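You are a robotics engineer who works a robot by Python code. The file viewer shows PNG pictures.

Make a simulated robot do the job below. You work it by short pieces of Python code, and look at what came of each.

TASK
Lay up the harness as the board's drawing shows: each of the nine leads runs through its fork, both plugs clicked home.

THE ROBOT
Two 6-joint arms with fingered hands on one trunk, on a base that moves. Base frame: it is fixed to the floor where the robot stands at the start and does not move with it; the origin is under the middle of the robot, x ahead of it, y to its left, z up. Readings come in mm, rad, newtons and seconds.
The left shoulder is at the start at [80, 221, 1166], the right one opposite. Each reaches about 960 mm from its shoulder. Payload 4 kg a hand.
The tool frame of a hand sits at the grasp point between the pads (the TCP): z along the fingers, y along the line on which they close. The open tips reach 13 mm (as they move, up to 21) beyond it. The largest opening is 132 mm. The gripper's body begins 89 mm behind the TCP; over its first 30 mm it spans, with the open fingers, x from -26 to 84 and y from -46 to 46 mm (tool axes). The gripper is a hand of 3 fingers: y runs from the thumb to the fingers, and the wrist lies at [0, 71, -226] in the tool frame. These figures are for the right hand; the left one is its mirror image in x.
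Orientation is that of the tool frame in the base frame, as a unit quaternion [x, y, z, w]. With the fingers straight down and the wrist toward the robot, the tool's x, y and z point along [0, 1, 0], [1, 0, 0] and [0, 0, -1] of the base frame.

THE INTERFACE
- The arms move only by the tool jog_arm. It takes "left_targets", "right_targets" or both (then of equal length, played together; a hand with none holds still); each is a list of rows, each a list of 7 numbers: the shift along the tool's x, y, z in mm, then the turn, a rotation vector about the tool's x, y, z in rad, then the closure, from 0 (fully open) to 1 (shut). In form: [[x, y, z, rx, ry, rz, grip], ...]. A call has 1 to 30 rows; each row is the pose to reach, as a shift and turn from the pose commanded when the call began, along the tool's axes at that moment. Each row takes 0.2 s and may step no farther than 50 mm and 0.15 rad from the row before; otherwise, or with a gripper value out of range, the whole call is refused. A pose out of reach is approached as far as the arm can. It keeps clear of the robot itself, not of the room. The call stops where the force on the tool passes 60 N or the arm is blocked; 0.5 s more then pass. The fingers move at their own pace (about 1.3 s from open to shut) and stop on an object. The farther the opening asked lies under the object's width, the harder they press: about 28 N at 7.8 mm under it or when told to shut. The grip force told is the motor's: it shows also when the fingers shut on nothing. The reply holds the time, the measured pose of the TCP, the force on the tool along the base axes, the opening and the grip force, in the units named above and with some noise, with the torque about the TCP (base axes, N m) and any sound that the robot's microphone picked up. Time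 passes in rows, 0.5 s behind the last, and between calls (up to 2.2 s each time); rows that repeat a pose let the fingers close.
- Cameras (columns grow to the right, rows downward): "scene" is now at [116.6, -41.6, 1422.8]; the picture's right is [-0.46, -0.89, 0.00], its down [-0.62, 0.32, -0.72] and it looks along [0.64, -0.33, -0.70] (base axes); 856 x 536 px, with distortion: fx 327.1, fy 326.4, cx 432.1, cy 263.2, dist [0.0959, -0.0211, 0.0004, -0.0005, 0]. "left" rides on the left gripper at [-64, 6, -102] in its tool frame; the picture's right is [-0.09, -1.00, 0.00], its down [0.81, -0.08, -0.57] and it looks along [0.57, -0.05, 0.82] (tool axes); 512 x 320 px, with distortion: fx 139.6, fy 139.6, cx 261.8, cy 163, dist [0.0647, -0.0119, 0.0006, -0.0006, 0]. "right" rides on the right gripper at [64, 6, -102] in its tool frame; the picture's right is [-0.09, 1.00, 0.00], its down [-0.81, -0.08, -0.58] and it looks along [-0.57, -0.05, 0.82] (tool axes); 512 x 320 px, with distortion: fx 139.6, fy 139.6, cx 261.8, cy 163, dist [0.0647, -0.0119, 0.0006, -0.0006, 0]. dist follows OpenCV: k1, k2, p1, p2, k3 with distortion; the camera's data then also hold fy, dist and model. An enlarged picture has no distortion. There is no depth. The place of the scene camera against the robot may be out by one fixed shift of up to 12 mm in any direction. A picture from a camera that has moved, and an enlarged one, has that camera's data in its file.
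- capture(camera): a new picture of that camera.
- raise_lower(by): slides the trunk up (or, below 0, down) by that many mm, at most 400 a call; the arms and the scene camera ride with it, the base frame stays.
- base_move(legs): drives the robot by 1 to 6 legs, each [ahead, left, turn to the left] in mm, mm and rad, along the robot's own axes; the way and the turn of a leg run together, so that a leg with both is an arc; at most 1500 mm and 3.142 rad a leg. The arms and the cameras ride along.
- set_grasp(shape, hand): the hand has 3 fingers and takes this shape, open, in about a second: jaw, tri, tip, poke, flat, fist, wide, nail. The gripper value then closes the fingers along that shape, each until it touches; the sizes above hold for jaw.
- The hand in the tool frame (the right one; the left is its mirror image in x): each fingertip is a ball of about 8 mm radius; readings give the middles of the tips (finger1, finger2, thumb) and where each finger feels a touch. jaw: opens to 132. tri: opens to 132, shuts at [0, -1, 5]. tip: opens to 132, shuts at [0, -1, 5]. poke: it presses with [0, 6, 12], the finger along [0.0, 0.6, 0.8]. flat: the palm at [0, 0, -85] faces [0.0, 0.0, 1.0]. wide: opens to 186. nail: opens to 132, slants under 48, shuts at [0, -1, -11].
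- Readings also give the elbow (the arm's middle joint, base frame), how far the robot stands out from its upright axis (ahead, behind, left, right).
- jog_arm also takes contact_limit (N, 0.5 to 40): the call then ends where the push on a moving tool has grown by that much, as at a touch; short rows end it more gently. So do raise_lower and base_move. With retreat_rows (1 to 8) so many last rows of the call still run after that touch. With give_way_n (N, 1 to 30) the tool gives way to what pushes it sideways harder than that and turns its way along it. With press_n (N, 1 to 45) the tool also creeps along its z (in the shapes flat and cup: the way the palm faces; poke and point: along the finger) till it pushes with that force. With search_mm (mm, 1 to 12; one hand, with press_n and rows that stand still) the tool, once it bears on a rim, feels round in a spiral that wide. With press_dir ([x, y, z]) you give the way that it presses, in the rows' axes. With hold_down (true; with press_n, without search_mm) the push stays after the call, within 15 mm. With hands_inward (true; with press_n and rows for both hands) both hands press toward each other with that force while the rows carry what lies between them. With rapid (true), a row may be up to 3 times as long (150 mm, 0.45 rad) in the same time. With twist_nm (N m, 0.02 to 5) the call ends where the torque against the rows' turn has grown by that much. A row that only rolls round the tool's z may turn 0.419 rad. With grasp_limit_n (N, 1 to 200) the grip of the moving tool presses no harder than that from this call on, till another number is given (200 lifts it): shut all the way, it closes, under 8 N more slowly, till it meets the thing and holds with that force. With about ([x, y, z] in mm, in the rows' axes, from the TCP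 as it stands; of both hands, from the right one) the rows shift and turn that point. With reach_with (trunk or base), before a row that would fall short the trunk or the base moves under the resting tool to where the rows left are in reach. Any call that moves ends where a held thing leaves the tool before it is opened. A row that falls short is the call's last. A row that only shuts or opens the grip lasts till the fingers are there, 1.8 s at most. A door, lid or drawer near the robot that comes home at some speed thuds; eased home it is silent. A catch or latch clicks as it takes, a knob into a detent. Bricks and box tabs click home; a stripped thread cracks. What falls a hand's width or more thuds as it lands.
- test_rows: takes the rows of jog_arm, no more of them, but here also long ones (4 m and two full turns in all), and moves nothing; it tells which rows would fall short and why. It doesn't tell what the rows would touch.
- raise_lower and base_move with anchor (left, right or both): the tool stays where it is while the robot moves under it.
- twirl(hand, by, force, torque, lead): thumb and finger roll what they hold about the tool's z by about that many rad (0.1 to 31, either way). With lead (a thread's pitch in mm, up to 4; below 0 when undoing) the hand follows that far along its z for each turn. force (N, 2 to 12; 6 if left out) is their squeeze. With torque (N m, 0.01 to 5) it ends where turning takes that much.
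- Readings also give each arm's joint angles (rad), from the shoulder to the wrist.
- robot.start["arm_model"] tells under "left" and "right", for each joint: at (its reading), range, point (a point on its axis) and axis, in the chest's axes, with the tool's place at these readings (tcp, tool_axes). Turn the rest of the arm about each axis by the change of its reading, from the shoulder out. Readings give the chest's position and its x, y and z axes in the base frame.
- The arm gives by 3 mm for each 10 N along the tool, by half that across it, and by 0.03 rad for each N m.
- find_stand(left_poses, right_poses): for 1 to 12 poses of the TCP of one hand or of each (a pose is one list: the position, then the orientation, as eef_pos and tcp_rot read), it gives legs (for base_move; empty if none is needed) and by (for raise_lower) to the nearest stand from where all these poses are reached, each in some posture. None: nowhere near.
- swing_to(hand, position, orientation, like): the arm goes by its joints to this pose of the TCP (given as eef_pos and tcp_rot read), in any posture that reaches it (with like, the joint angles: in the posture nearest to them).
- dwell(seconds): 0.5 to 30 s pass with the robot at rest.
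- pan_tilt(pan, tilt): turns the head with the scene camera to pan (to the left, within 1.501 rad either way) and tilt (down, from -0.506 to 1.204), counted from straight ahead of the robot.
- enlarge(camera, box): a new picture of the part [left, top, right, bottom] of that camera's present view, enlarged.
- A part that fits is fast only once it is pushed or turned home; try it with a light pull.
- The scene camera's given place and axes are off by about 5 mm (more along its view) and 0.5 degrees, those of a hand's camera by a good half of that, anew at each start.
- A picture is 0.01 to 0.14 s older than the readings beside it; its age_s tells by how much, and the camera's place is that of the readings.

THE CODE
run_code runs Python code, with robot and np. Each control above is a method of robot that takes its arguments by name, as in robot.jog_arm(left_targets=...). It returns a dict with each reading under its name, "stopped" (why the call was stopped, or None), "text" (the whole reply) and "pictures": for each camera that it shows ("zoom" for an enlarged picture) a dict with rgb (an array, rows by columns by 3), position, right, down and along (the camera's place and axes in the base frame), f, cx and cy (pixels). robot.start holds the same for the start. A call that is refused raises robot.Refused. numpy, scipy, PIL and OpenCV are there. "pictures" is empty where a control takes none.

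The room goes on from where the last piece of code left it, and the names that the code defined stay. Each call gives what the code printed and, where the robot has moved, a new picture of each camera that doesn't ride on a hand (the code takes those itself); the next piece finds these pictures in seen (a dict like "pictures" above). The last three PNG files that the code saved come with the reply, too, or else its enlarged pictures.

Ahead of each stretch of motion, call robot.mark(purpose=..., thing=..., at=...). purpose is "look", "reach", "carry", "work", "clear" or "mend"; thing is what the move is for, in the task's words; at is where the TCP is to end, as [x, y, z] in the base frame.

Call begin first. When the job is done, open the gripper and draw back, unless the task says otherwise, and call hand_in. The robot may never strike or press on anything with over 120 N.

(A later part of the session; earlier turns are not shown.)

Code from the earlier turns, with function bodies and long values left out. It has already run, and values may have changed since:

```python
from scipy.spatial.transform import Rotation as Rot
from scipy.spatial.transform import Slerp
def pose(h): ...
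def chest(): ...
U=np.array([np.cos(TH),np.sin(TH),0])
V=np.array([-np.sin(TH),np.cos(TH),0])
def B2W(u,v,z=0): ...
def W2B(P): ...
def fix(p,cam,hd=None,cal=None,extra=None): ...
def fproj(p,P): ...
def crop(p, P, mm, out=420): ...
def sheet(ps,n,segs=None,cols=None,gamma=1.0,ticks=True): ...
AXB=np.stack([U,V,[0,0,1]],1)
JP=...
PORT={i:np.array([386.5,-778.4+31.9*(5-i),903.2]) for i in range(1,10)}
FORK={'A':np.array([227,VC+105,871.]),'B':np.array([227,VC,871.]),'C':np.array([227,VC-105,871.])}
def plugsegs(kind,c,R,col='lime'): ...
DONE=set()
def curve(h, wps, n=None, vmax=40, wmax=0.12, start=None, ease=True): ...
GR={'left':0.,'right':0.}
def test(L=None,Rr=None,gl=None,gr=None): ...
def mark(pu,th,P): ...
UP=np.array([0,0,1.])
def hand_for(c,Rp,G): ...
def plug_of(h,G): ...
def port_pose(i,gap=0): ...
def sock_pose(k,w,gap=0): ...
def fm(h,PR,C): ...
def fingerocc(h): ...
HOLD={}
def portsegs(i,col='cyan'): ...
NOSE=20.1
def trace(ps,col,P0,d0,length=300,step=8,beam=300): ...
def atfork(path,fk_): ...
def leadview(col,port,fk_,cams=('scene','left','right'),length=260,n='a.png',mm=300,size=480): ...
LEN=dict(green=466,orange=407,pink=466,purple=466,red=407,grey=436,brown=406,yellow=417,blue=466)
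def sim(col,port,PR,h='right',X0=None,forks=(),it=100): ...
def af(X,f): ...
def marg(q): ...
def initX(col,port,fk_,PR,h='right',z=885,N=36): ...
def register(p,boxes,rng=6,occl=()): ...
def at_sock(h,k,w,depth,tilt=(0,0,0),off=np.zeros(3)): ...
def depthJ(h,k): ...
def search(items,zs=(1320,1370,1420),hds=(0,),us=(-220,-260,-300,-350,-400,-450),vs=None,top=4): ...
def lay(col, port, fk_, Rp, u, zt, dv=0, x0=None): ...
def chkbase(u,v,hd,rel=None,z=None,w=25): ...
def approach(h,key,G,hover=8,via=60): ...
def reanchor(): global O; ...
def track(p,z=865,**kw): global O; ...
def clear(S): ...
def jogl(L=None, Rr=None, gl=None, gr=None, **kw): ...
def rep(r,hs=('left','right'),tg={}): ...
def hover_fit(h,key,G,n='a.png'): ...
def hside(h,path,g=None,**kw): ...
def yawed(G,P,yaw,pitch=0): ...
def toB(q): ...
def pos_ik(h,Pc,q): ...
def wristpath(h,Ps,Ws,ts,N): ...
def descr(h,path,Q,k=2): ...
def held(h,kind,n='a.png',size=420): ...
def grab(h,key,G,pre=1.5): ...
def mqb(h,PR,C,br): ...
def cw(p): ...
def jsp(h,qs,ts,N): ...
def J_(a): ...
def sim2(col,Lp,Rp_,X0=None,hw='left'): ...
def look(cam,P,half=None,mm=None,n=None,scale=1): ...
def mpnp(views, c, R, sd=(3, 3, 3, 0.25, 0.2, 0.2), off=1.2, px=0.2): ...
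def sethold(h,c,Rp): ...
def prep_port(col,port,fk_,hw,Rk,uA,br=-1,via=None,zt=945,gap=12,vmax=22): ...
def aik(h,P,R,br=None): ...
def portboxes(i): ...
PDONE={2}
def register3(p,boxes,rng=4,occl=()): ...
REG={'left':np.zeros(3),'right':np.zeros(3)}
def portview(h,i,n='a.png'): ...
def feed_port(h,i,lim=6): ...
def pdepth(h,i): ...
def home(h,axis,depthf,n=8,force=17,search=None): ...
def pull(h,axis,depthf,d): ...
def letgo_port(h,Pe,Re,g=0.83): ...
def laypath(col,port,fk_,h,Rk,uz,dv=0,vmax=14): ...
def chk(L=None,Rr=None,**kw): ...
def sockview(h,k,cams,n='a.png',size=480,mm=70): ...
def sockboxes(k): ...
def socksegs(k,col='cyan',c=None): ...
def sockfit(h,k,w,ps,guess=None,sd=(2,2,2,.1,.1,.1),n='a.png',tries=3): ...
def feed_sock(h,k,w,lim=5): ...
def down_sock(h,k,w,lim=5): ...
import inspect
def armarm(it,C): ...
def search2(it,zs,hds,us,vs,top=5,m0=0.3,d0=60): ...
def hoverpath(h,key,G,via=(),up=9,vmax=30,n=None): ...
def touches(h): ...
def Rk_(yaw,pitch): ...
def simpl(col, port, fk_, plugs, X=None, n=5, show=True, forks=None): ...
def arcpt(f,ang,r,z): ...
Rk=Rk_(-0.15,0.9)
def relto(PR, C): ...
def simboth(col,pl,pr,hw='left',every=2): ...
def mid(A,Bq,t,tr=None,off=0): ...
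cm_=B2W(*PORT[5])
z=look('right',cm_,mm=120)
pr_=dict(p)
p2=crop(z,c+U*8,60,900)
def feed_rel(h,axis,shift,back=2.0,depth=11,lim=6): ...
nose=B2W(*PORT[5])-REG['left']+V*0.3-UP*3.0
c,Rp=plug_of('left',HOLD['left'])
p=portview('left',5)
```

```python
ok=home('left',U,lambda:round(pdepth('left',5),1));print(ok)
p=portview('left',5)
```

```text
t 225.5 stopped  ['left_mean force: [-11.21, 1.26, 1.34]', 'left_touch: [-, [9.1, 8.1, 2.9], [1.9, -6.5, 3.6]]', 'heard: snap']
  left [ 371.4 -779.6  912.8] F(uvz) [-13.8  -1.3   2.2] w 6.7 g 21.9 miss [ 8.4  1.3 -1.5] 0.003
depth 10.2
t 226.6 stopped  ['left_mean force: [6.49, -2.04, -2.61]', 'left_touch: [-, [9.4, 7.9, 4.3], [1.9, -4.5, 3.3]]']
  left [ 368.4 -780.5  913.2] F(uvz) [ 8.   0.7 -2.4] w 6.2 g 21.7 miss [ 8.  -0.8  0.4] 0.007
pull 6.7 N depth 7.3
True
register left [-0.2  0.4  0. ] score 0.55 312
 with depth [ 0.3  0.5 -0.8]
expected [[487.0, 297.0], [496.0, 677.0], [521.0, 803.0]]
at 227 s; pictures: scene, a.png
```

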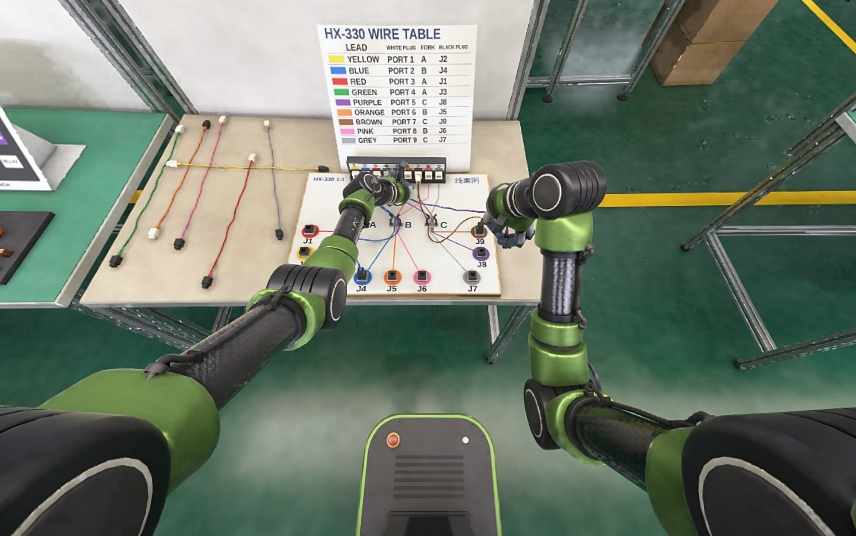

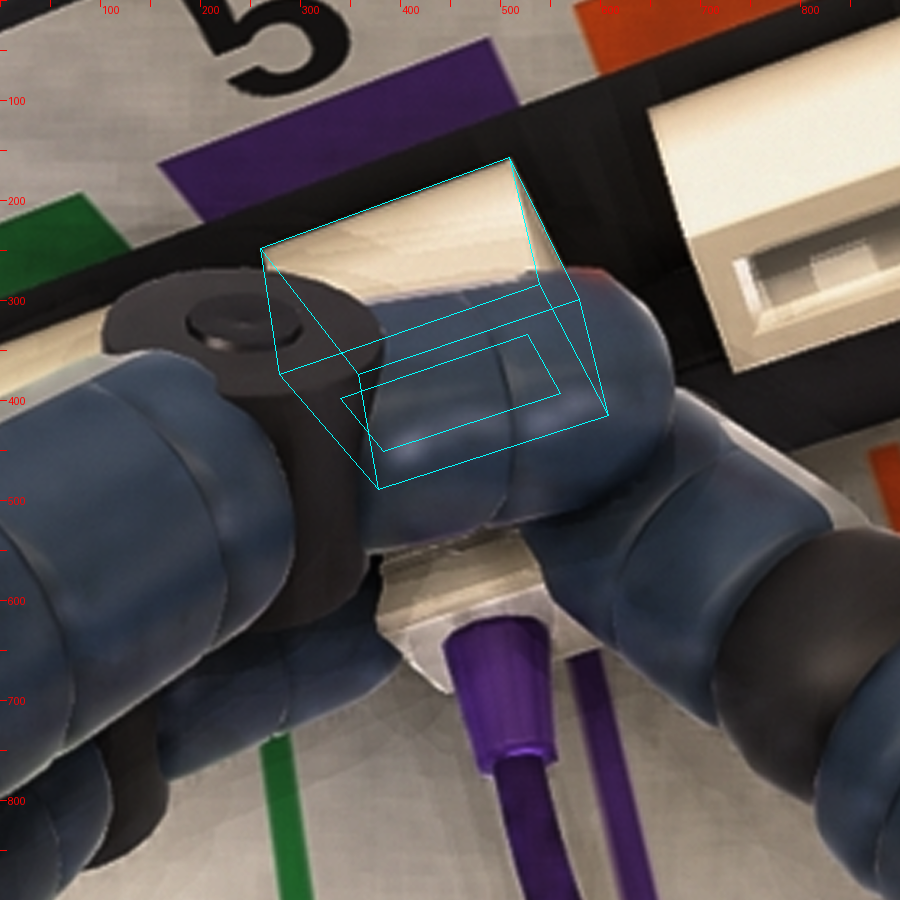

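```python
PDONE.add(5)
P,R=pose('left');Re=Rot.from_rotvec(V*0.6).as_matrix()@R;Pe=B2W(255,-760,1050)
print((AXB.T@Re).round(2),fm('left',(Pe,Re),chest()))
mark('clear','purple lead white plug',Pe)
GR['left']=0.83;HOLD.pop('left')
r=letgo_port('left',Pe,Re)
path=leadview('purple',5,'C')
```

```text
[[-0.81  0.4   0.42]
 [ 0.44  0.9   0.01]
 [-0.38  0.19 -0.91]] 0.20 [-0.1, 0.6, 1.4, -2.5, 1.8, -1.9]
left 12 rows; joint margin 0.20@11 jump 0.19 clear tips -0@0 fingers 37 body 58 cam 119 arm 134 q_end [-0.07  0.6   0.    1.38 -2.52  1.8  -1.89]
arm-arm 221@7
t 230.4 stopped  []
  left [ 252.2 -759.2 1050.6] F(uvz) [0.5 0.4 0.6] w 22.3 g 0.0 miss [-2.8  0.8  0.6] 0.004
purple {'dv': np.float64(6.7), 'z': np.float64(963.4), 'ang': -55.0, 'slope': 31.0} end [ 184. -928. 1002.]
at 231 s; pictures: scene, a.png
```

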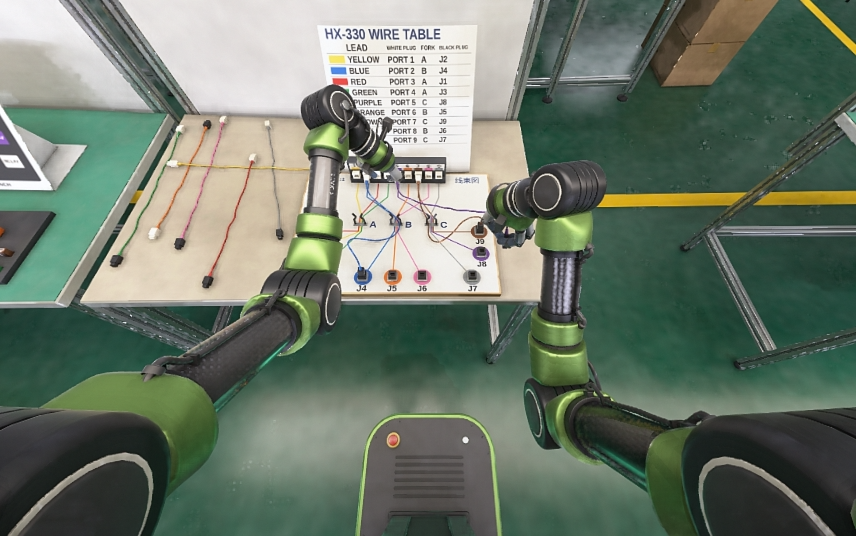

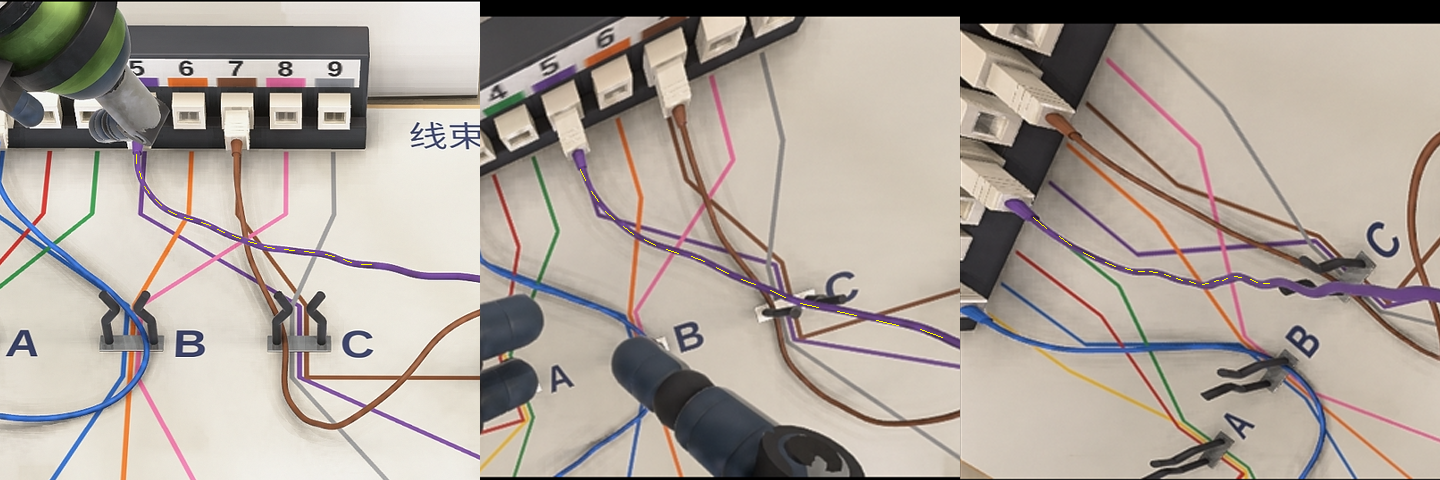

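```python
X=sim('purple',5,pose('right'),'right',it=200);print(af(X,'C'),W2B(plug_of('right',HOLD['right'])[0]))
wp=laypath('purple',5,'C','right',Rk,[(42,935),(38,914)],dv=-4)
pa=curve('right',wp,vmax=14);chk(None,pa)
c_end=W2B(wp[-1][0]-Rk@HOLD['right'][0]);print(c_end,np.linalg.norm(c_end-FORK['C']-[0,0,910-FORK['C'][2]]))
print(FORK['C'])
```

```text
(4.3, 952.4, -51.0) [   38.66 -1041.68  1082.82]
  [   42. -1063.  1047.] ((-4.0, 935.1, -54.0), 257)
  [   38. -1072.  1009.] ((-4.0, 914.1, -55.0), 193)
right 6 rows; joint margin 0.23@0 jump 0.04 clear tips 135@5 fingers 170 body 219 cam 242 arm 1017 q_end [-0.    0.02  0.    2.15  0.46 -1.62  2.25]
arm-arm 228@0
right plug clearance min 123@5 end 123
[   38.   -1072.5   1008.79] 284.89020595768847
[ 227.  -883.6  871. ]
at 231 s; pictures: none, as the robot has not moved
```

```python
wp=laypath('purple',5,'C','right',Rk,[(42,925),(36,904)],dv=-2)
pa=curve('right',wp,vmax=14)
if chk(None,pa):
    mark('work','purple lead into fork C',pa[-1][0])
    r=hside('right',pa)
    path=leadview('purple',5,'C',mm=110)
```

```text
[   42. -1062.  1037.] ((-1.9, 925.0, -55.0), 189)
  [   36. -1072.   993.] ((-2.0, 904.0, -55.0), 156)
right 7 rows; joint margin 0.23@0 jump 0.04 clear tips 120@6 fingers 155 body 203 cam 227 arm 1016 q_end [-0.   -0.    0.    2.12  0.46 -1.58  2.23]
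arm-arm 226@0
right plug clearance min 108@6 end 108
t 232.5 stopped  ['right_touch: [[8.8, 9.5, 3.9], -, [1.8, -5.5, 2.7]]']
  right [   35.2 -1063.6  1003.4] F(uvz) [ 0.1 -1.1 -0.4] w 6.6 g 21.9 miss [2.2 2.4 2.1] 0.006
purple {'dv': np.float64(-1.5), 'z': np.float64(919.3), 'ang': -67.0, 'slope': 10.0} end [ 186. -949.  944.]
at 233 s; pictures: scene, a.png
```

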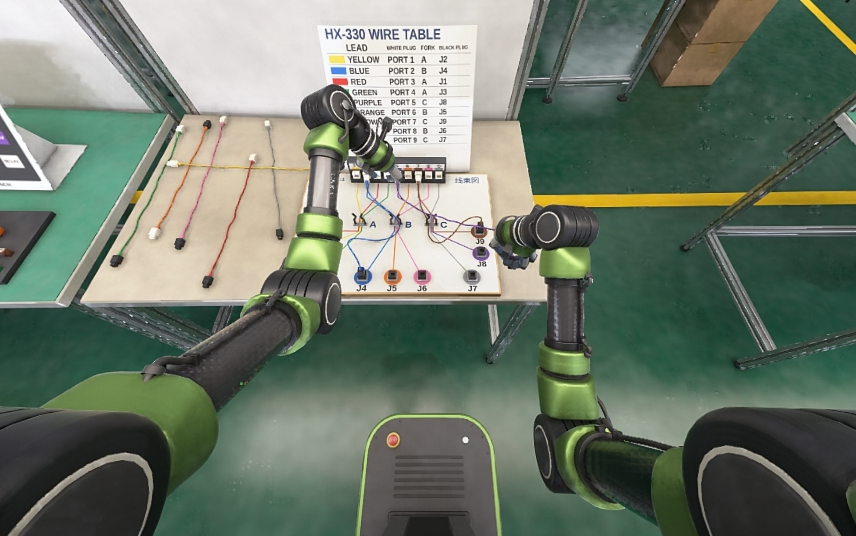

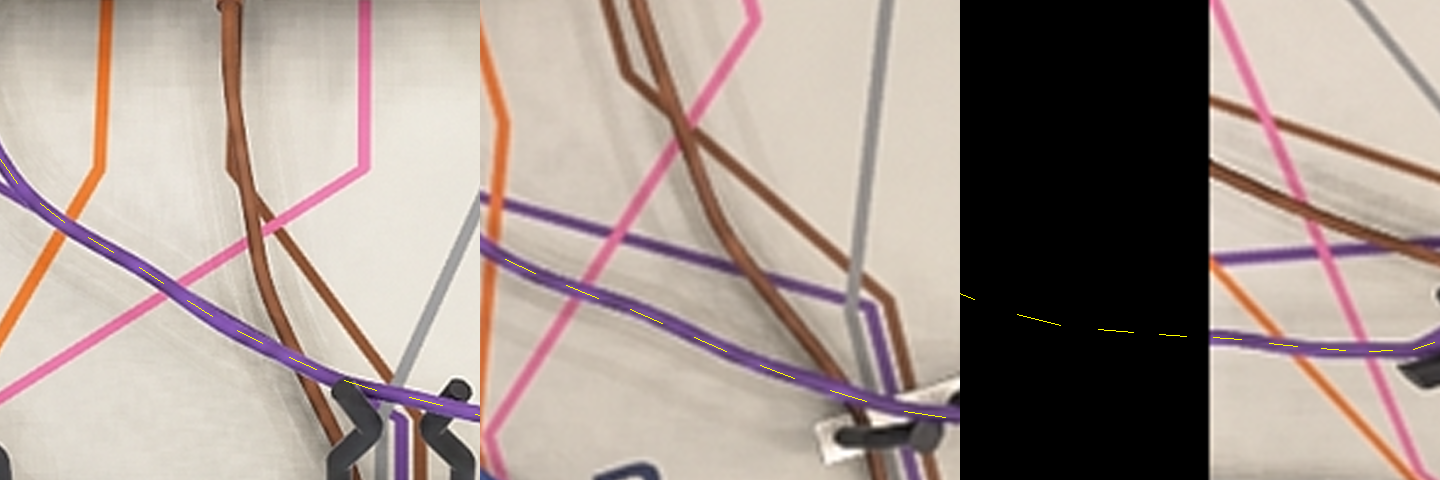

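```python
cnow=W2B(plug_of('right',HOLD['right'])[0]);print(cnow)
X0=sim('purple',5,pose('right'),'right',it=200)
def arcsim(col,port,fk_,Rk,arc,X0,socks=()):
    pts=[(W2B(plug_of('right' if 'right' in HOLD else 'left',HOLD['right' if 'right' in HOLD else 'left'])[0]),Rk)]+[(arcpt(fk_,*a),Rk) for a in arc];X=X0
    for a,b in zip(pts,pts[1:]):
        X=simpl(col,port,fk_,[a,b],X,n=6,show=False);ten=(np.linalg.norm(np.diff(X,axis=0),axis=1).mean()-(LEN[col]+2)/36)*3000
        near={k:X[np.argmin(np.linalg.norm(X[:,:2]-JP[k][:2],axis=1))]-JP[k] for k in socks}
        print(b[0].round(),af(X,fk_),'ten',round(ten),{k:(round(np.hypot(*d[:2])),round(d[2])) for k,d in near.items()})
    return pts,X
pts,X=arcsim('purple',5,'C',Rk,[(-.62,291,975),(-.45,296,955),(-.28,300,932),(-.12,303,912),(0,304,900)],X0,('J7','J6'))
pa=curve('right',[hand_for(B2W(*c),R_,HOLD['right']) for c,R_ in pts[1:]],vmax=16);chk(None,pa)
touches('right');held('right','k');
```

```text
[   38.13 -1069.86   995.52]
[   -4. -1048.   975.] (4.6, 900.0, -47.0) ten 268 {'J7': (37, 100), 'J6': (139, 50)}
[  -36. -1011.   955.] (8.4, 893.9, -42.0) ten 263 {'J7': (5, 82), 'J6': (115, 48)}
[ -61. -966.  932.] (9.1, 886.2, -37.0) ten 240 {'J7': (41, 57), 'J6': (88, 37)}
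[ -74. -920.  912.] (9.5, 878.1, -32.0) ten 221 {'J7': (75, 30), 'J6': (59, 25)}
[ -77. -884.  900.] (9.7, 873.5, -30.0) ten 177 {'J7': (98, 16), 'J6': (37, 21)}
right 16 rows; joint margin 0.24@15 jump 0.06 clear tips 97@4 fingers 129 body 186 cam 186 arm 1014 q_end [-0.67 -0.2   0.    2.04  0.06 -1.14  2.76]
arm-arm 125@15
right plug clearance min 95@2 end 882
right contacts on plug [[-4.9, 6.9, 3.2], [-4.6, -9.7, 3.0]]
at 233 s; pictures: a.png
```

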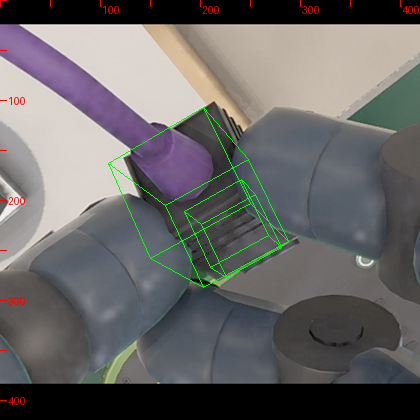

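```python
def forkview(col,port,fk_,cams=('scene','left','right'),mm=90,length=260,n='a.png'):
    PB=B2W(*FORK[fk_])+UP*30;Pm=(PB*0.65+B2W(*PORT[port])*0.35);ps=[look(cm,Pm,mm=480) for cm in cams]
    try:
        path=trace(ps,col,B2W(*PORT[port])-U*32,-U,length);print(col,atfork(path,fk_),'end',W2B(path[-1]).round())
    except Exception as e: print('trace failed',e);path=None
    sheet([crop(look(cm,PB,mm=mm*1.7),PB,mm,440) for cm in cams],n,ticks=False);return path
arc=[(-.62,289,972),(-.45,294,950),(-.28,298,926),(-.15,300,908)]
pa=curve('right',[hand_for(B2W(*arcpt('C',*a)),Rk,HOLD['right']) for a in arc],vmax=14)
if chk(None,pa):
    r=hside('right',pa)
    path=forkview('purple',5,'C')
```

```text
right 15 rows; joint margin 0.25@4 jump 0.05 clear tips 90@5 fingers 126 body 180 cam 181 arm 1014 q_end [-0.54 -0.25  0.    2.1   0.16 -1.17  2.62]
arm-arm 162@14
right plug clearance min 90@3 end 890
t 236.1 stopped  ['right_touch: [[9.3, 8.9, 4.2], -, [1.8, -4.6, 3.3]]']
  right [ -75.  -925.7  915.3] F(uvz) [-0.8  1.4 -0.2] w 6.7 g 22.4 miss [-2.5 -3.5 -0.6] 0.007
purple None end [ 378. -815. 1125.]
at 236 s; pictures: scene, a.png
```

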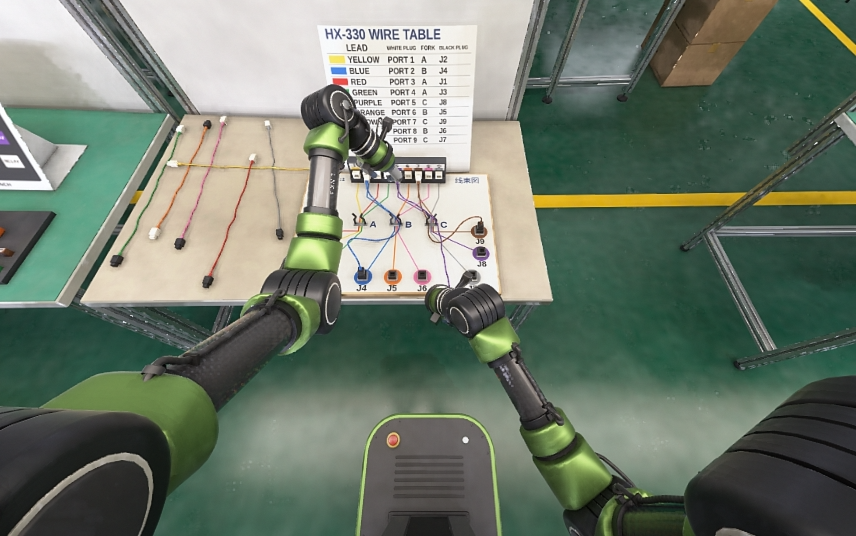

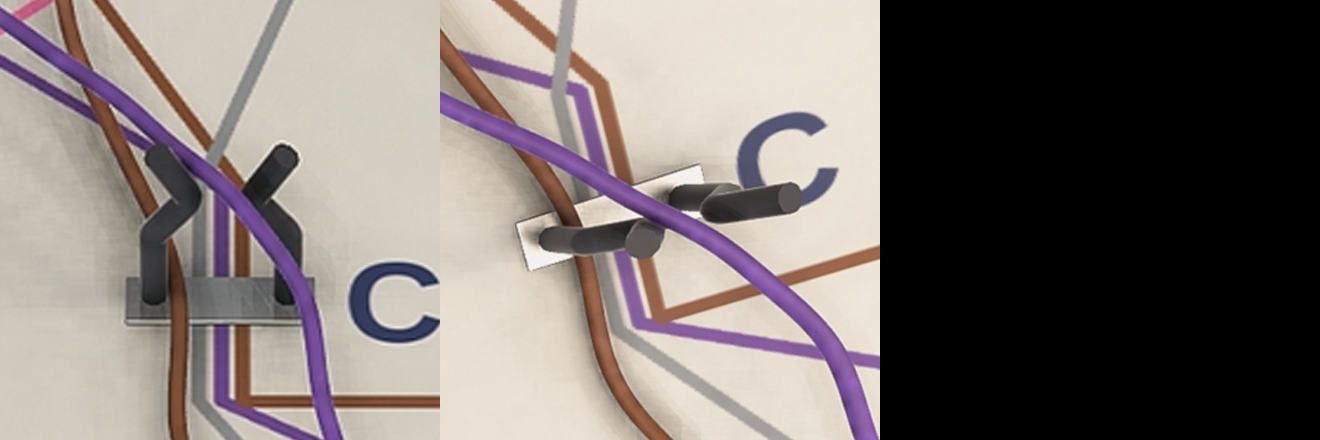

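```python
arc=[(-.05,305,896),(.05,307,884)]
pa=curve('right',[hand_for(B2W(*arcpt('C',*a)),Rk,HOLD['right']) for a in arc],vmax=6)
if chk(None,pa):
    r=hside('right',pa,contact_limit=3.5)
    path=forkview('purple',5,'C',cams=('scene','left'))
```

```text
right 12 rows; joint margin 0.19@11 jump 0.02 clear tips 879@11 fingers 914 body 962 cam 986 arm 1015 q_end [-0.72 -0.18  0.    1.97  0.03 -1.09  2.81]
arm-arm 112@11
right plug clearance min 866@11 end 866
t 239.4 stopped  ['right_touch: [[8.4, 8.5, 4.0], -, [2.0, -3.4, 3.4]]']
  right [ -81.5 -861.8  892. ] F(uvz) [-0.3  0.5 -0.8] w 6.9 g 22.0 miss [-0.1  0.2  0.1] 0.01
purple {'dv': np.float64(2.7), 'z': np.float64(914.5), 'ang': -26.0, 'slope': 3.0} end [ 142. -886.  912.]
at 239 s; pictures: scene, a.png
```

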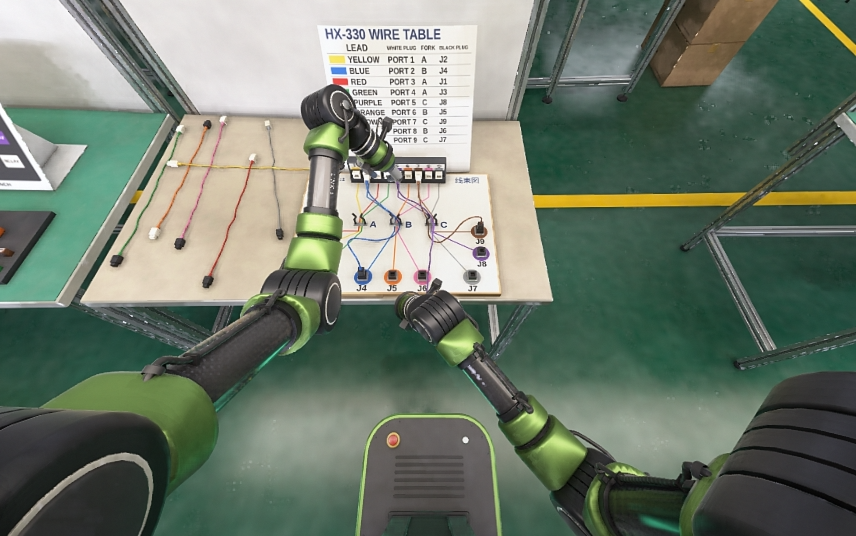

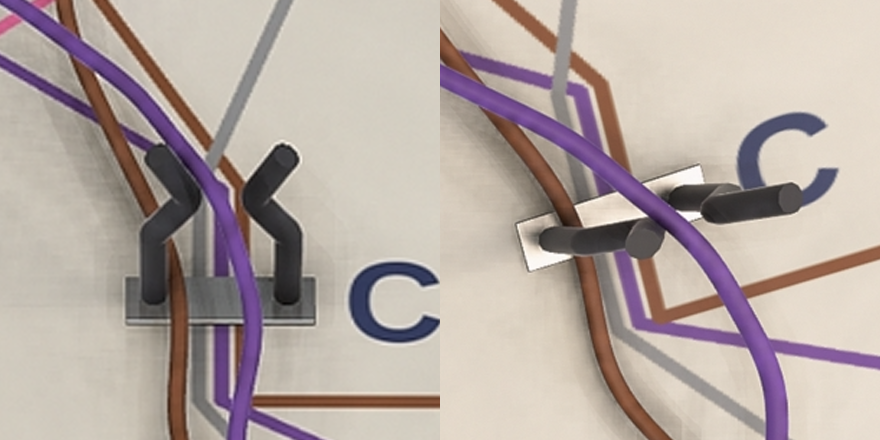

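```python
arc=[(.05,300,868),(.03,290,858)]
pa=curve('right',[hand_for(B2W(*arcpt('C',*a)),Rk,HOLD['right']) for a in arc],vmax=8)
if chk(None,pa):
    r=hside('right',pa)
    path=forkview('purple',5,'C',cams=('scene','left'))
```

```text
right 5 rows; joint margin 0.20@0 jump 0.02 clear tips 853@4 fingers 888 body 936 cam 114 arm 1015 q_end [-0.66 -0.16  0.    1.87  0.08 -1.02  2.74]
arm-arm 113@0
right plug clearance min 840@4 end 840
t 240.8 stopped  ['right_touch: [[9.1, 9.6, 4.8], -, [2.5, -3.6, 3.5]]']
  right [ -60.9 -869.   865.5] F(uvz) [0.1 0.  0.8] w 6.9 g 22.3 miss [ 0.2 -0.2 -0.4] 0.009
purple {'dv': np.float64(-2.0), 'z': np.float64(879.1), 'ang': -56.0, 'slope': 4.0} end [ 158. -911.  887.]
at 241 s; pictures: scene, a.png
```

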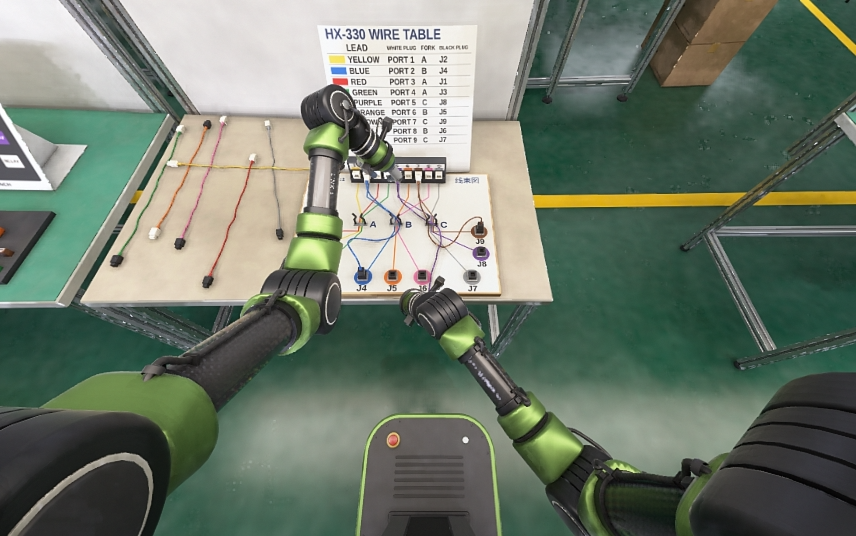

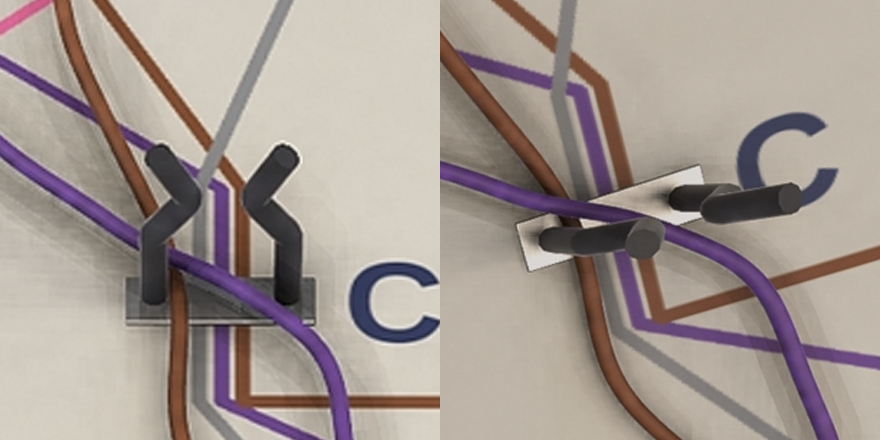

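```python
def tosock(col,port,fk_,h,k,w,vias,X0=None,gap=24,vmax=22,socks=()):
    c0,R0=plug_of(h,HOLD[h]);c1,R1=sock_pose(k,w,gap);pts=[(W2B(c0),R0)]
    sl=Slerp([0,1],Rot.from_matrix([R0,R1]))
    pts+=[(np.array(v[:3],float),sl(v[3]).as_matrix()) for v in vias]+[(W2B(c1),R1)]
    X=X0 if X0 is not None else initX(col,port,fk_,pose(h),h,z=878)
    X=sim(col,port,pose(h),h,X,(fk_,),it=200)
    for a,b in zip(pts,pts[1:]):
        X=simpl(col,port,fk_,[a,b],X,n=5,show=False);ten=(np.linalg.norm(np.diff(X,axis=0),axis=1).mean()-(LEN[col]+2)/36)*3000
        near={s:X[np.argmin(np.linalg.norm(X[:,:2]-JP[s][:2],axis=1))]-JP[s] for s in socks}
        print(b[0].round(),af(X,fk_),'ten',round(ten),{s:(round(np.hypot(*d[:2])),round(d[2])) for s,d in near.items()})
    print(X[::3].round().astype(int).tolist())
    return curve(h,[hand_for(B2W(*c),R_,HOLD[h]) for c,R_ in pts[1:]],vmax=vmax),X
pa,X=tosock('purple',5,'C','right','J8',-U,[(-52,-890,925,.05),(-15,-975,950,.3),(60,-1035,948,.7)],socks=('J7','J9','J6'))
chk(None,pa);test(None,pa)
```

```text
[ -52. -890.  925.] (8.5, 872.8, -40.0) ten -69 {'J7': (81, 43), 'J9': (122, -9), 'J6': (51, 56)}
[ -15. -975.  950.] (7.6, 873.3, -48.0) ten -51 {'J7': (21, 92), 'J9': (98, 18), 'J6': (113, 82)}
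[   60. -1035.   948.] (4.3, 874.4, -63.0) ten -159 {'J7': (44, 79), 'J9': (50, 63), 'J6': (167, 3)}
[  127. -1023.   924.] (-134.1, 959.5, -22.0) ten -220 {'J7': (81, 56), 'J9': (5, 90), 'J6': (181, 56)}
[[354, -778, 903], [317, -787, 896], [287, -808, 885], [268, -840, 876], [259, -877, 873], [257, -916, 876], [257, -953, 888], [254, -984, 910], [242, -1007, 939], [219, -1021, 967], [185, -1026, 983], [148, -1025, 977], [127, -1023, 946]]
right 17 rows; joint margin 0.26@0 jump 0.14 clear tips 23@16 fingers 63 body 84 cam 146 arm 1015 q_end [-0.13 -0.17  0.    1.81  0.78 -0.62  1.46]
arm-arm 122@1
right plug clearance min 14@16 end 14
test: every row is in reach
at 241 s; pictures: scene
```

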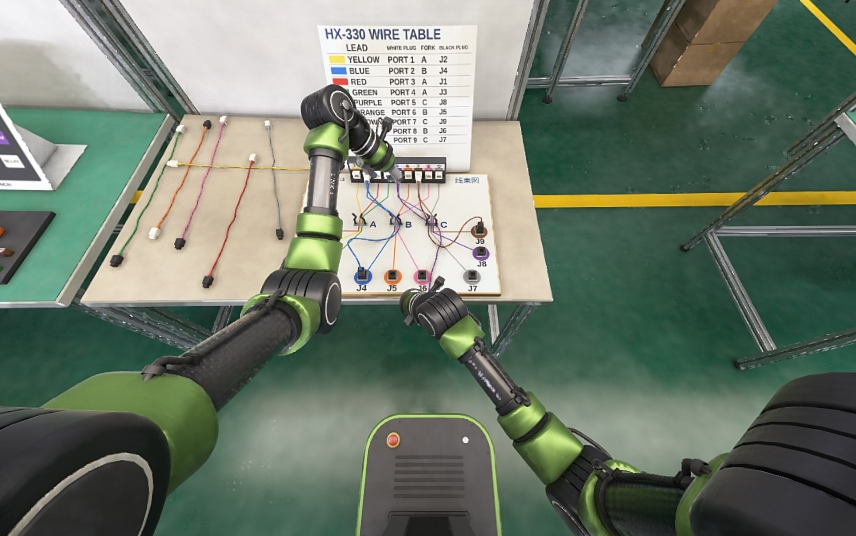

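```python
mark('carry','purple lead black plug to J8',pa[-1][0])
r=hside('right',pa)
ps,pj=sockview('right','J8',('scene','left','right'),size=440)
c,Rp=plug_of('right',HOLD['right']);sheet(pj,'b.png',plugsegs('k',c,Rp),gamma=0.55)
```

```text
t 244.6 stopped  ['right_touch: [[9.0, 9.7, 3.7], -, [2.0, -3.9, 2.3]]']
  right [  118.3 -1017.7   928.2] F(uvz) [-0.5 -0.2 -0.2] w 6.9 g 21.8 miss [-1.1 -0.4 -0.1] 0.011
register scene [ 5.3 -5.4  3. ] score 0.29 38
register left [0.9 3.2 0.6] score 0.64 241
register right [-2.7 -0.1 -0.8] score 0.49 83
at 245 s; pictures: scene, a.png, b.png
```

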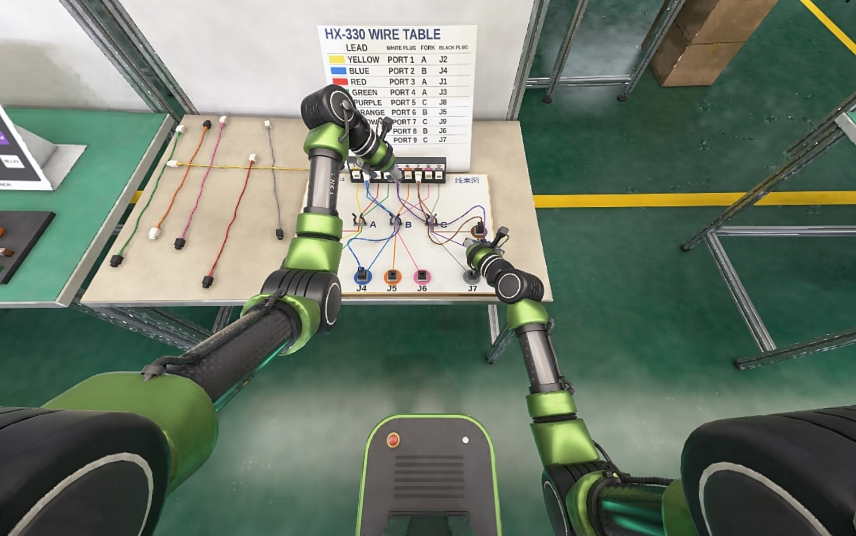

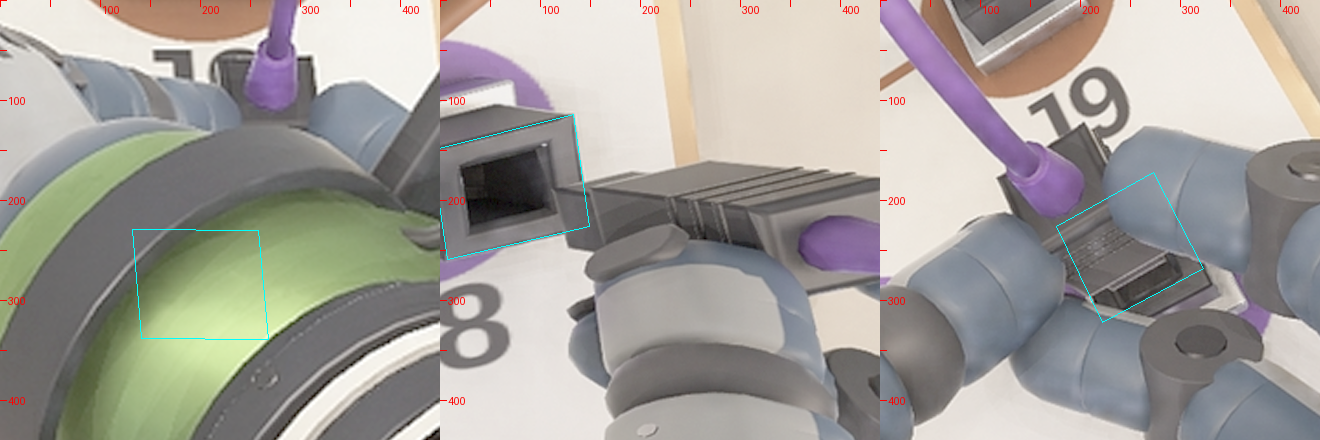

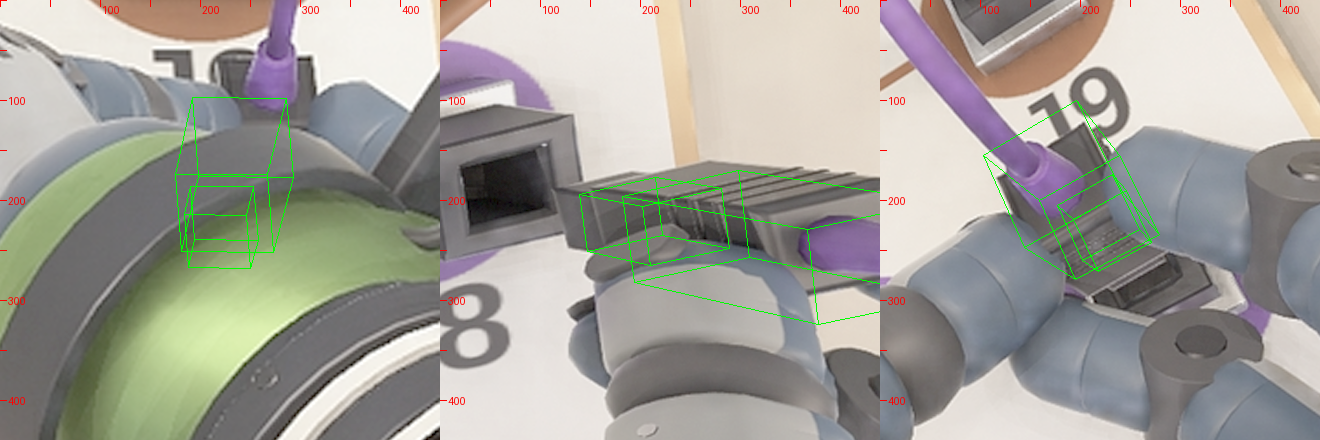

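```python
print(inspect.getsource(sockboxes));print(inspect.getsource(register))
c,Rp=plug_of('right',HOLD['right']);cm=c*0.6+B2W(*JP['J8'])*0.4;oc=fingerocc('right')+[(c,10),(c+Rp[:,0]*15,6.5)]
zr=look('right',cm+U*25,mm=200);oc9=[(sock_pose('J9',-V)[0],11)]
pR=register(zr,sockboxes('J8')+sockboxes('J9'),occl=oc+oc9)
sheet([crop(pR,cm+U*25,130,700)],'b.png',socksegs('J8')+socksegs('J9'),gamma=0.55)
c2,R2=sockfit('right','J8',-U,[ps[1],pR],sd=(3,3,3,.1,.15,.1))
```

```text
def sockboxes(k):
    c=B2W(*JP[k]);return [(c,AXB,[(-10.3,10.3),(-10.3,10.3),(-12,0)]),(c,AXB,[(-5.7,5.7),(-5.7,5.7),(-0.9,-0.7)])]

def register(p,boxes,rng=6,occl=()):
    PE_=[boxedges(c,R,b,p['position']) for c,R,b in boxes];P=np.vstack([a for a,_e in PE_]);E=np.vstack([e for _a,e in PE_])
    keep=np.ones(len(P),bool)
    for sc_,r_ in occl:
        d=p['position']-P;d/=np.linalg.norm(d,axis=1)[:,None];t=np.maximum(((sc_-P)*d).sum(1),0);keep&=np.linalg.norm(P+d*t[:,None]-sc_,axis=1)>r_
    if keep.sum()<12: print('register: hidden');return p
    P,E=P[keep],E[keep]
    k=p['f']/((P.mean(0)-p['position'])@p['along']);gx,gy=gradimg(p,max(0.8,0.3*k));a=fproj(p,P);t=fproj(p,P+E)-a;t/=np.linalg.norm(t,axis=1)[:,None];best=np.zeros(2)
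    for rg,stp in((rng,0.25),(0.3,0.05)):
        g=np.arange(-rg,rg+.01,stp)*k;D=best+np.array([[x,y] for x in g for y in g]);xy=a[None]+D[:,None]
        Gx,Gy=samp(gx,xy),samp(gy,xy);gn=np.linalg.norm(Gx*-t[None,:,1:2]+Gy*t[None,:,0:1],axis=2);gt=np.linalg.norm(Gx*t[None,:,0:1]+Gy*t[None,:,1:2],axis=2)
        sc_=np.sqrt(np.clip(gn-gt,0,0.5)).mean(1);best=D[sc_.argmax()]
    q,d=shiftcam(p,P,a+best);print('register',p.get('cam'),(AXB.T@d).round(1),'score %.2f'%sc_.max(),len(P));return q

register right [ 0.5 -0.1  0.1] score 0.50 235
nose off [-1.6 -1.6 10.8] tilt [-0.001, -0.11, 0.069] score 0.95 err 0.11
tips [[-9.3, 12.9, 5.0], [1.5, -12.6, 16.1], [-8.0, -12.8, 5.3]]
at 245 s; pictures: b.png, a.png
```

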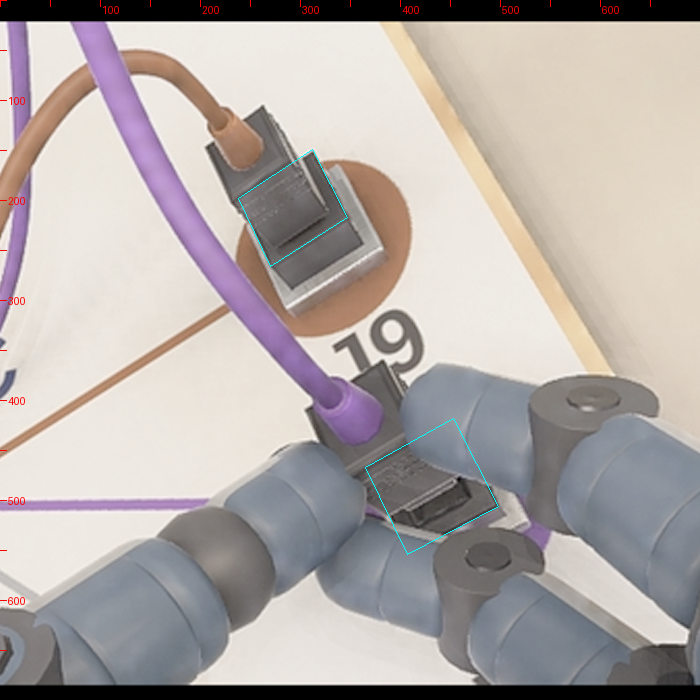

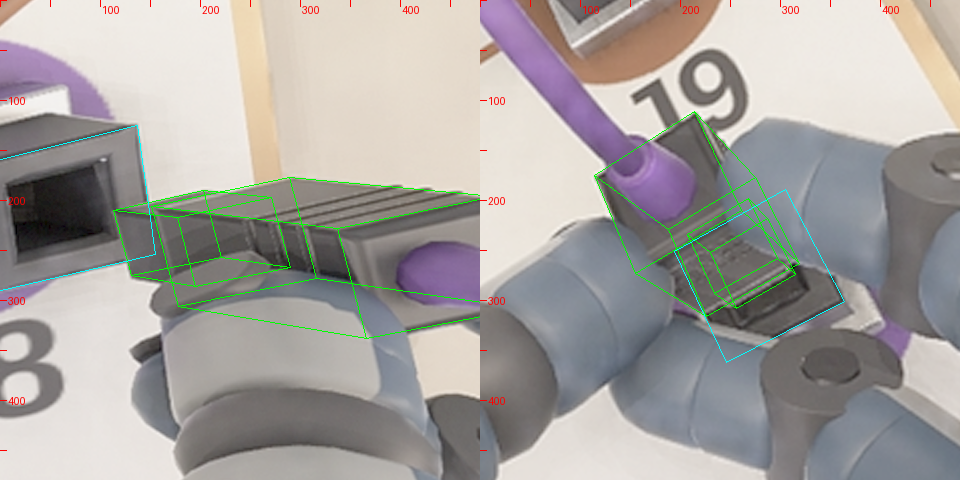

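```python
mark('work','purple lead black plug into J8',at_sock('right','J8',-U,9)[0])
r=feed_sock('right','J8',-U)
def sockps(h,k,cams,extra={},exocc=()):
    c,Rp=plug_of(h,HOLD[h]);cm=c*0.6+B2W(*JP[k])*0.4;oc=fingerocc(h)+[(c,10),(c+Rp[:,0]*15,6.5)]+list(exocc);out=[]
    for cam in cams:
        ex=extra.get(cam,[]);cc=cm if not ex else cm*0.65+0.35*np.mean([B2W(*JP[e]) for e in ex],0)
        out.append(register(look(cam,cc,mm=150 if not ex else 210),sockboxes(k)+sum([sockboxes(e) for e in ex],[]),rng=4.5,occl=oc+[(sock_pose(e,-V)[0],11) for e in ex if e in DONE]))
    return out
ps=sockps('right','J8',('left','right'),{'right':['J9']})
c2,R2=sockfit('right','J8',-U,ps,sd=(1.5,1.5,1.5,.04,.04,.04));touches('right')
```

```text
right 4 rows; joint margin 0.26@3 jump 0.15 clear tips 32@3 fingers 48 body 71 cam 130 arm 996 q_end [-0.11 -0.2   0.    1.75  1.1  -0.51  1.14]
arm-arm 227@0
right plug clearance min 2@3 end 2
t 245.8 stopped  ['right_touch: [[9.0, 9.5, 4.1], -, [2.0, -3.3, 3.1]]']
  right [  117.1 -1016.8   920.4] F(uvz) [-0.4 -0.4 -0.3] w 6.9 g 21.9 miss [0.3 1.2 0.6] 0.01
register left [0.9 3.2 0.6] score 0.63 196
register right [-0.2 -0.5 -0.2] score 0.50 228
nose off [1.2 1.  4.1] tilt [-0.003, 0.012, -0.011] score 1.00 err 0.10
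tips [[-9.0, 12.3, 5.4], [2.0, -13.1, 16.6], [-7.4, -13.4, 5.7]]
right contacts on plug [[-7.6, 7.2, 6.1], [-7.4, -7.4, 6.4]]
at 246 s; pictures: scene, a.png
```

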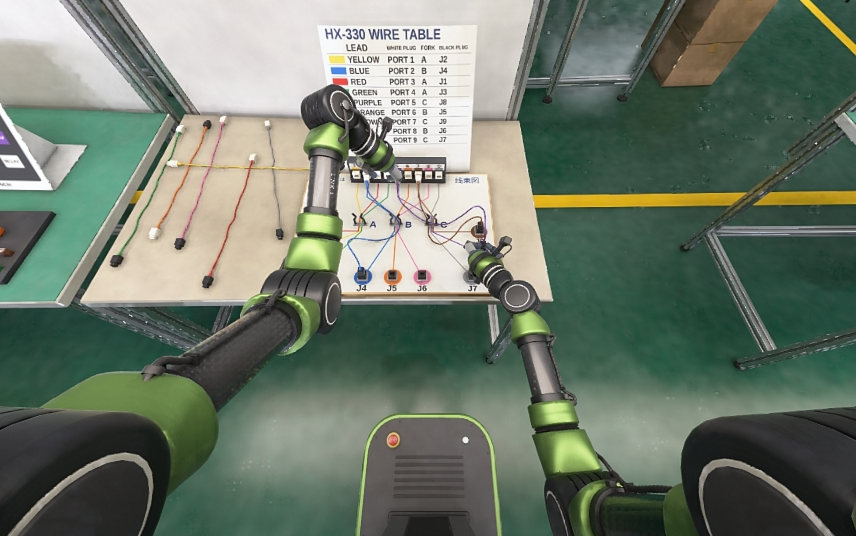

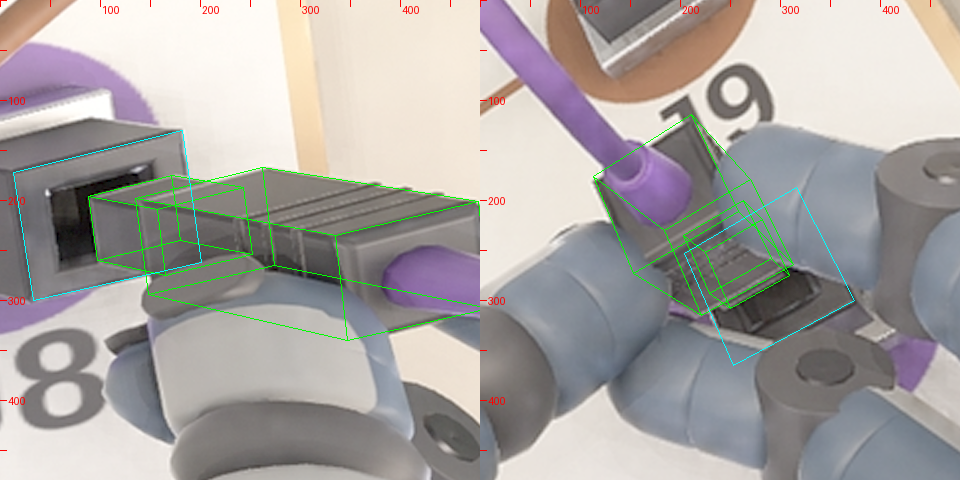

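```python
r=down_sock('right','J8',-U)
ps=sockps('right','J8',('left','right'),{'right':['J9']})
c2,R2=sockfit('right','J8',-U,ps,sd=(1.2,1.2,1.2,.04,.04,.04));touches('right')
```

```text
t 248.6 stopped stopped in row 12 (right hand): the force on the tool changed by as much as ['right_touch: [[9.6, 9.4, 4.3], -, [2.3, -5.4, 2.9]]']
  right [  115.9 -1017.9   912.4] F(uvz) [ 0.5 -0.2 -0.5] w 6.1 g 21.8 miss [-0.4 -0.5  6.6] 0.006
depth [0.5 0.5 3.9]
register left [-0.4  1.3  0.3] score 0.59 175
register right [-0.8 -0.8 -0.6] score 0.56 209
nose off [-0.9 -1.9 -4.4] tilt [0.019, 0.005, 0.053] score 0.95 err 0.11
tips [[-8.9, 12.5, 4.7], [0.7, -13.2, 16.3], [-9.2, -14.3, 5.4]]
right contacts on plug [[-8.1, 7.6, 4.9], [-9.5, -8.9, 5.3]]
at 249 s; pictures: scene, a.png
```

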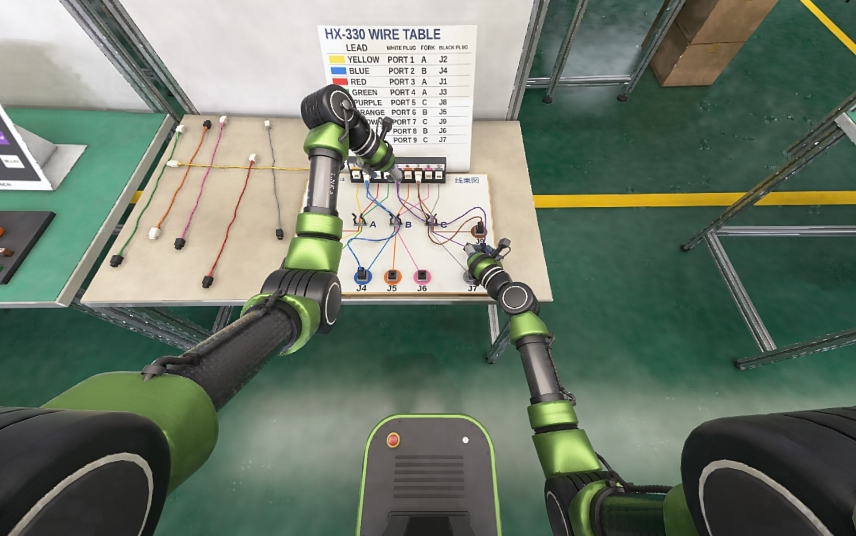

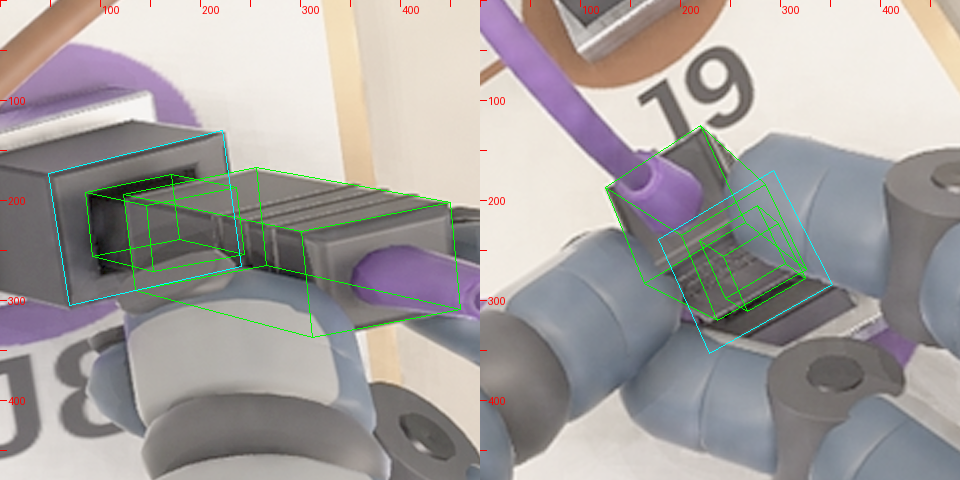

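```python
ok=home('right',-UP,lambda:depthJ('right','J8'));print(ok)
cJ,RJ=sock_pose('J8',-U)
ps=sockps('right','J8',('left','right'),{'right':['J9']})
sheet([crop(p,cJ,66,480) for p in ps],'a.png',plugsegs('k',cJ,RJ)+socksegs('J8'),gamma=0.55)
```

```text
t 250.4 stopped  ['right_mean force: [-1.97, -0.36, 11.69]', 'right_touch: [[9.1, 9.2, 3.6], -, [2.3, -5.1, 2.9]]', 'heard: snap']
  right [  115.2 -1017.7   906.2] F(uvz) [-1.6 -1.1 16.3] w 6.6 g 22.6 miss [-1.   0.3 -6.2] 0.015
depth [ 1.2  1.8 10.4]
t 251.7 stopped  ['right_mean force: [0.3, 0.26, -0.63]', 'right_touch: [[9.5, 9.1, 4.4], -, [2.2, -4.8, 3.0]]']
  right [  116.1 -1017.    907.2] F(uvz) [-0.   0.1 -1.5] w 6.2 g 21.7 miss [ 0.9  0.6 -9.7] 0.014
pull 0.6 N depth [0.7 1.1 9.6]
t 252.4 stopped  ['right_mean force: [0.19, -0.25, -4.48]', 'right_touch: [[8.7, 8.7, 4.9], -, [2.5, -4.4, 3.4]]']
  right [  115.4 -1017.1   906.1] F(uvz) [ 0.7  0.4 -5.4] w 6.0 g 21.7 miss [-0.7 -0.1 -3. ] 0.004
pull 4.5 N depth [ 1.5  1.1 10.7]
True
register left [-0.4  1.3  0.3] score 0.55 162
register right [-1.5 -0.1 -0.7] score 0.57 198
at 252 s; pictures: scene, a.png
```

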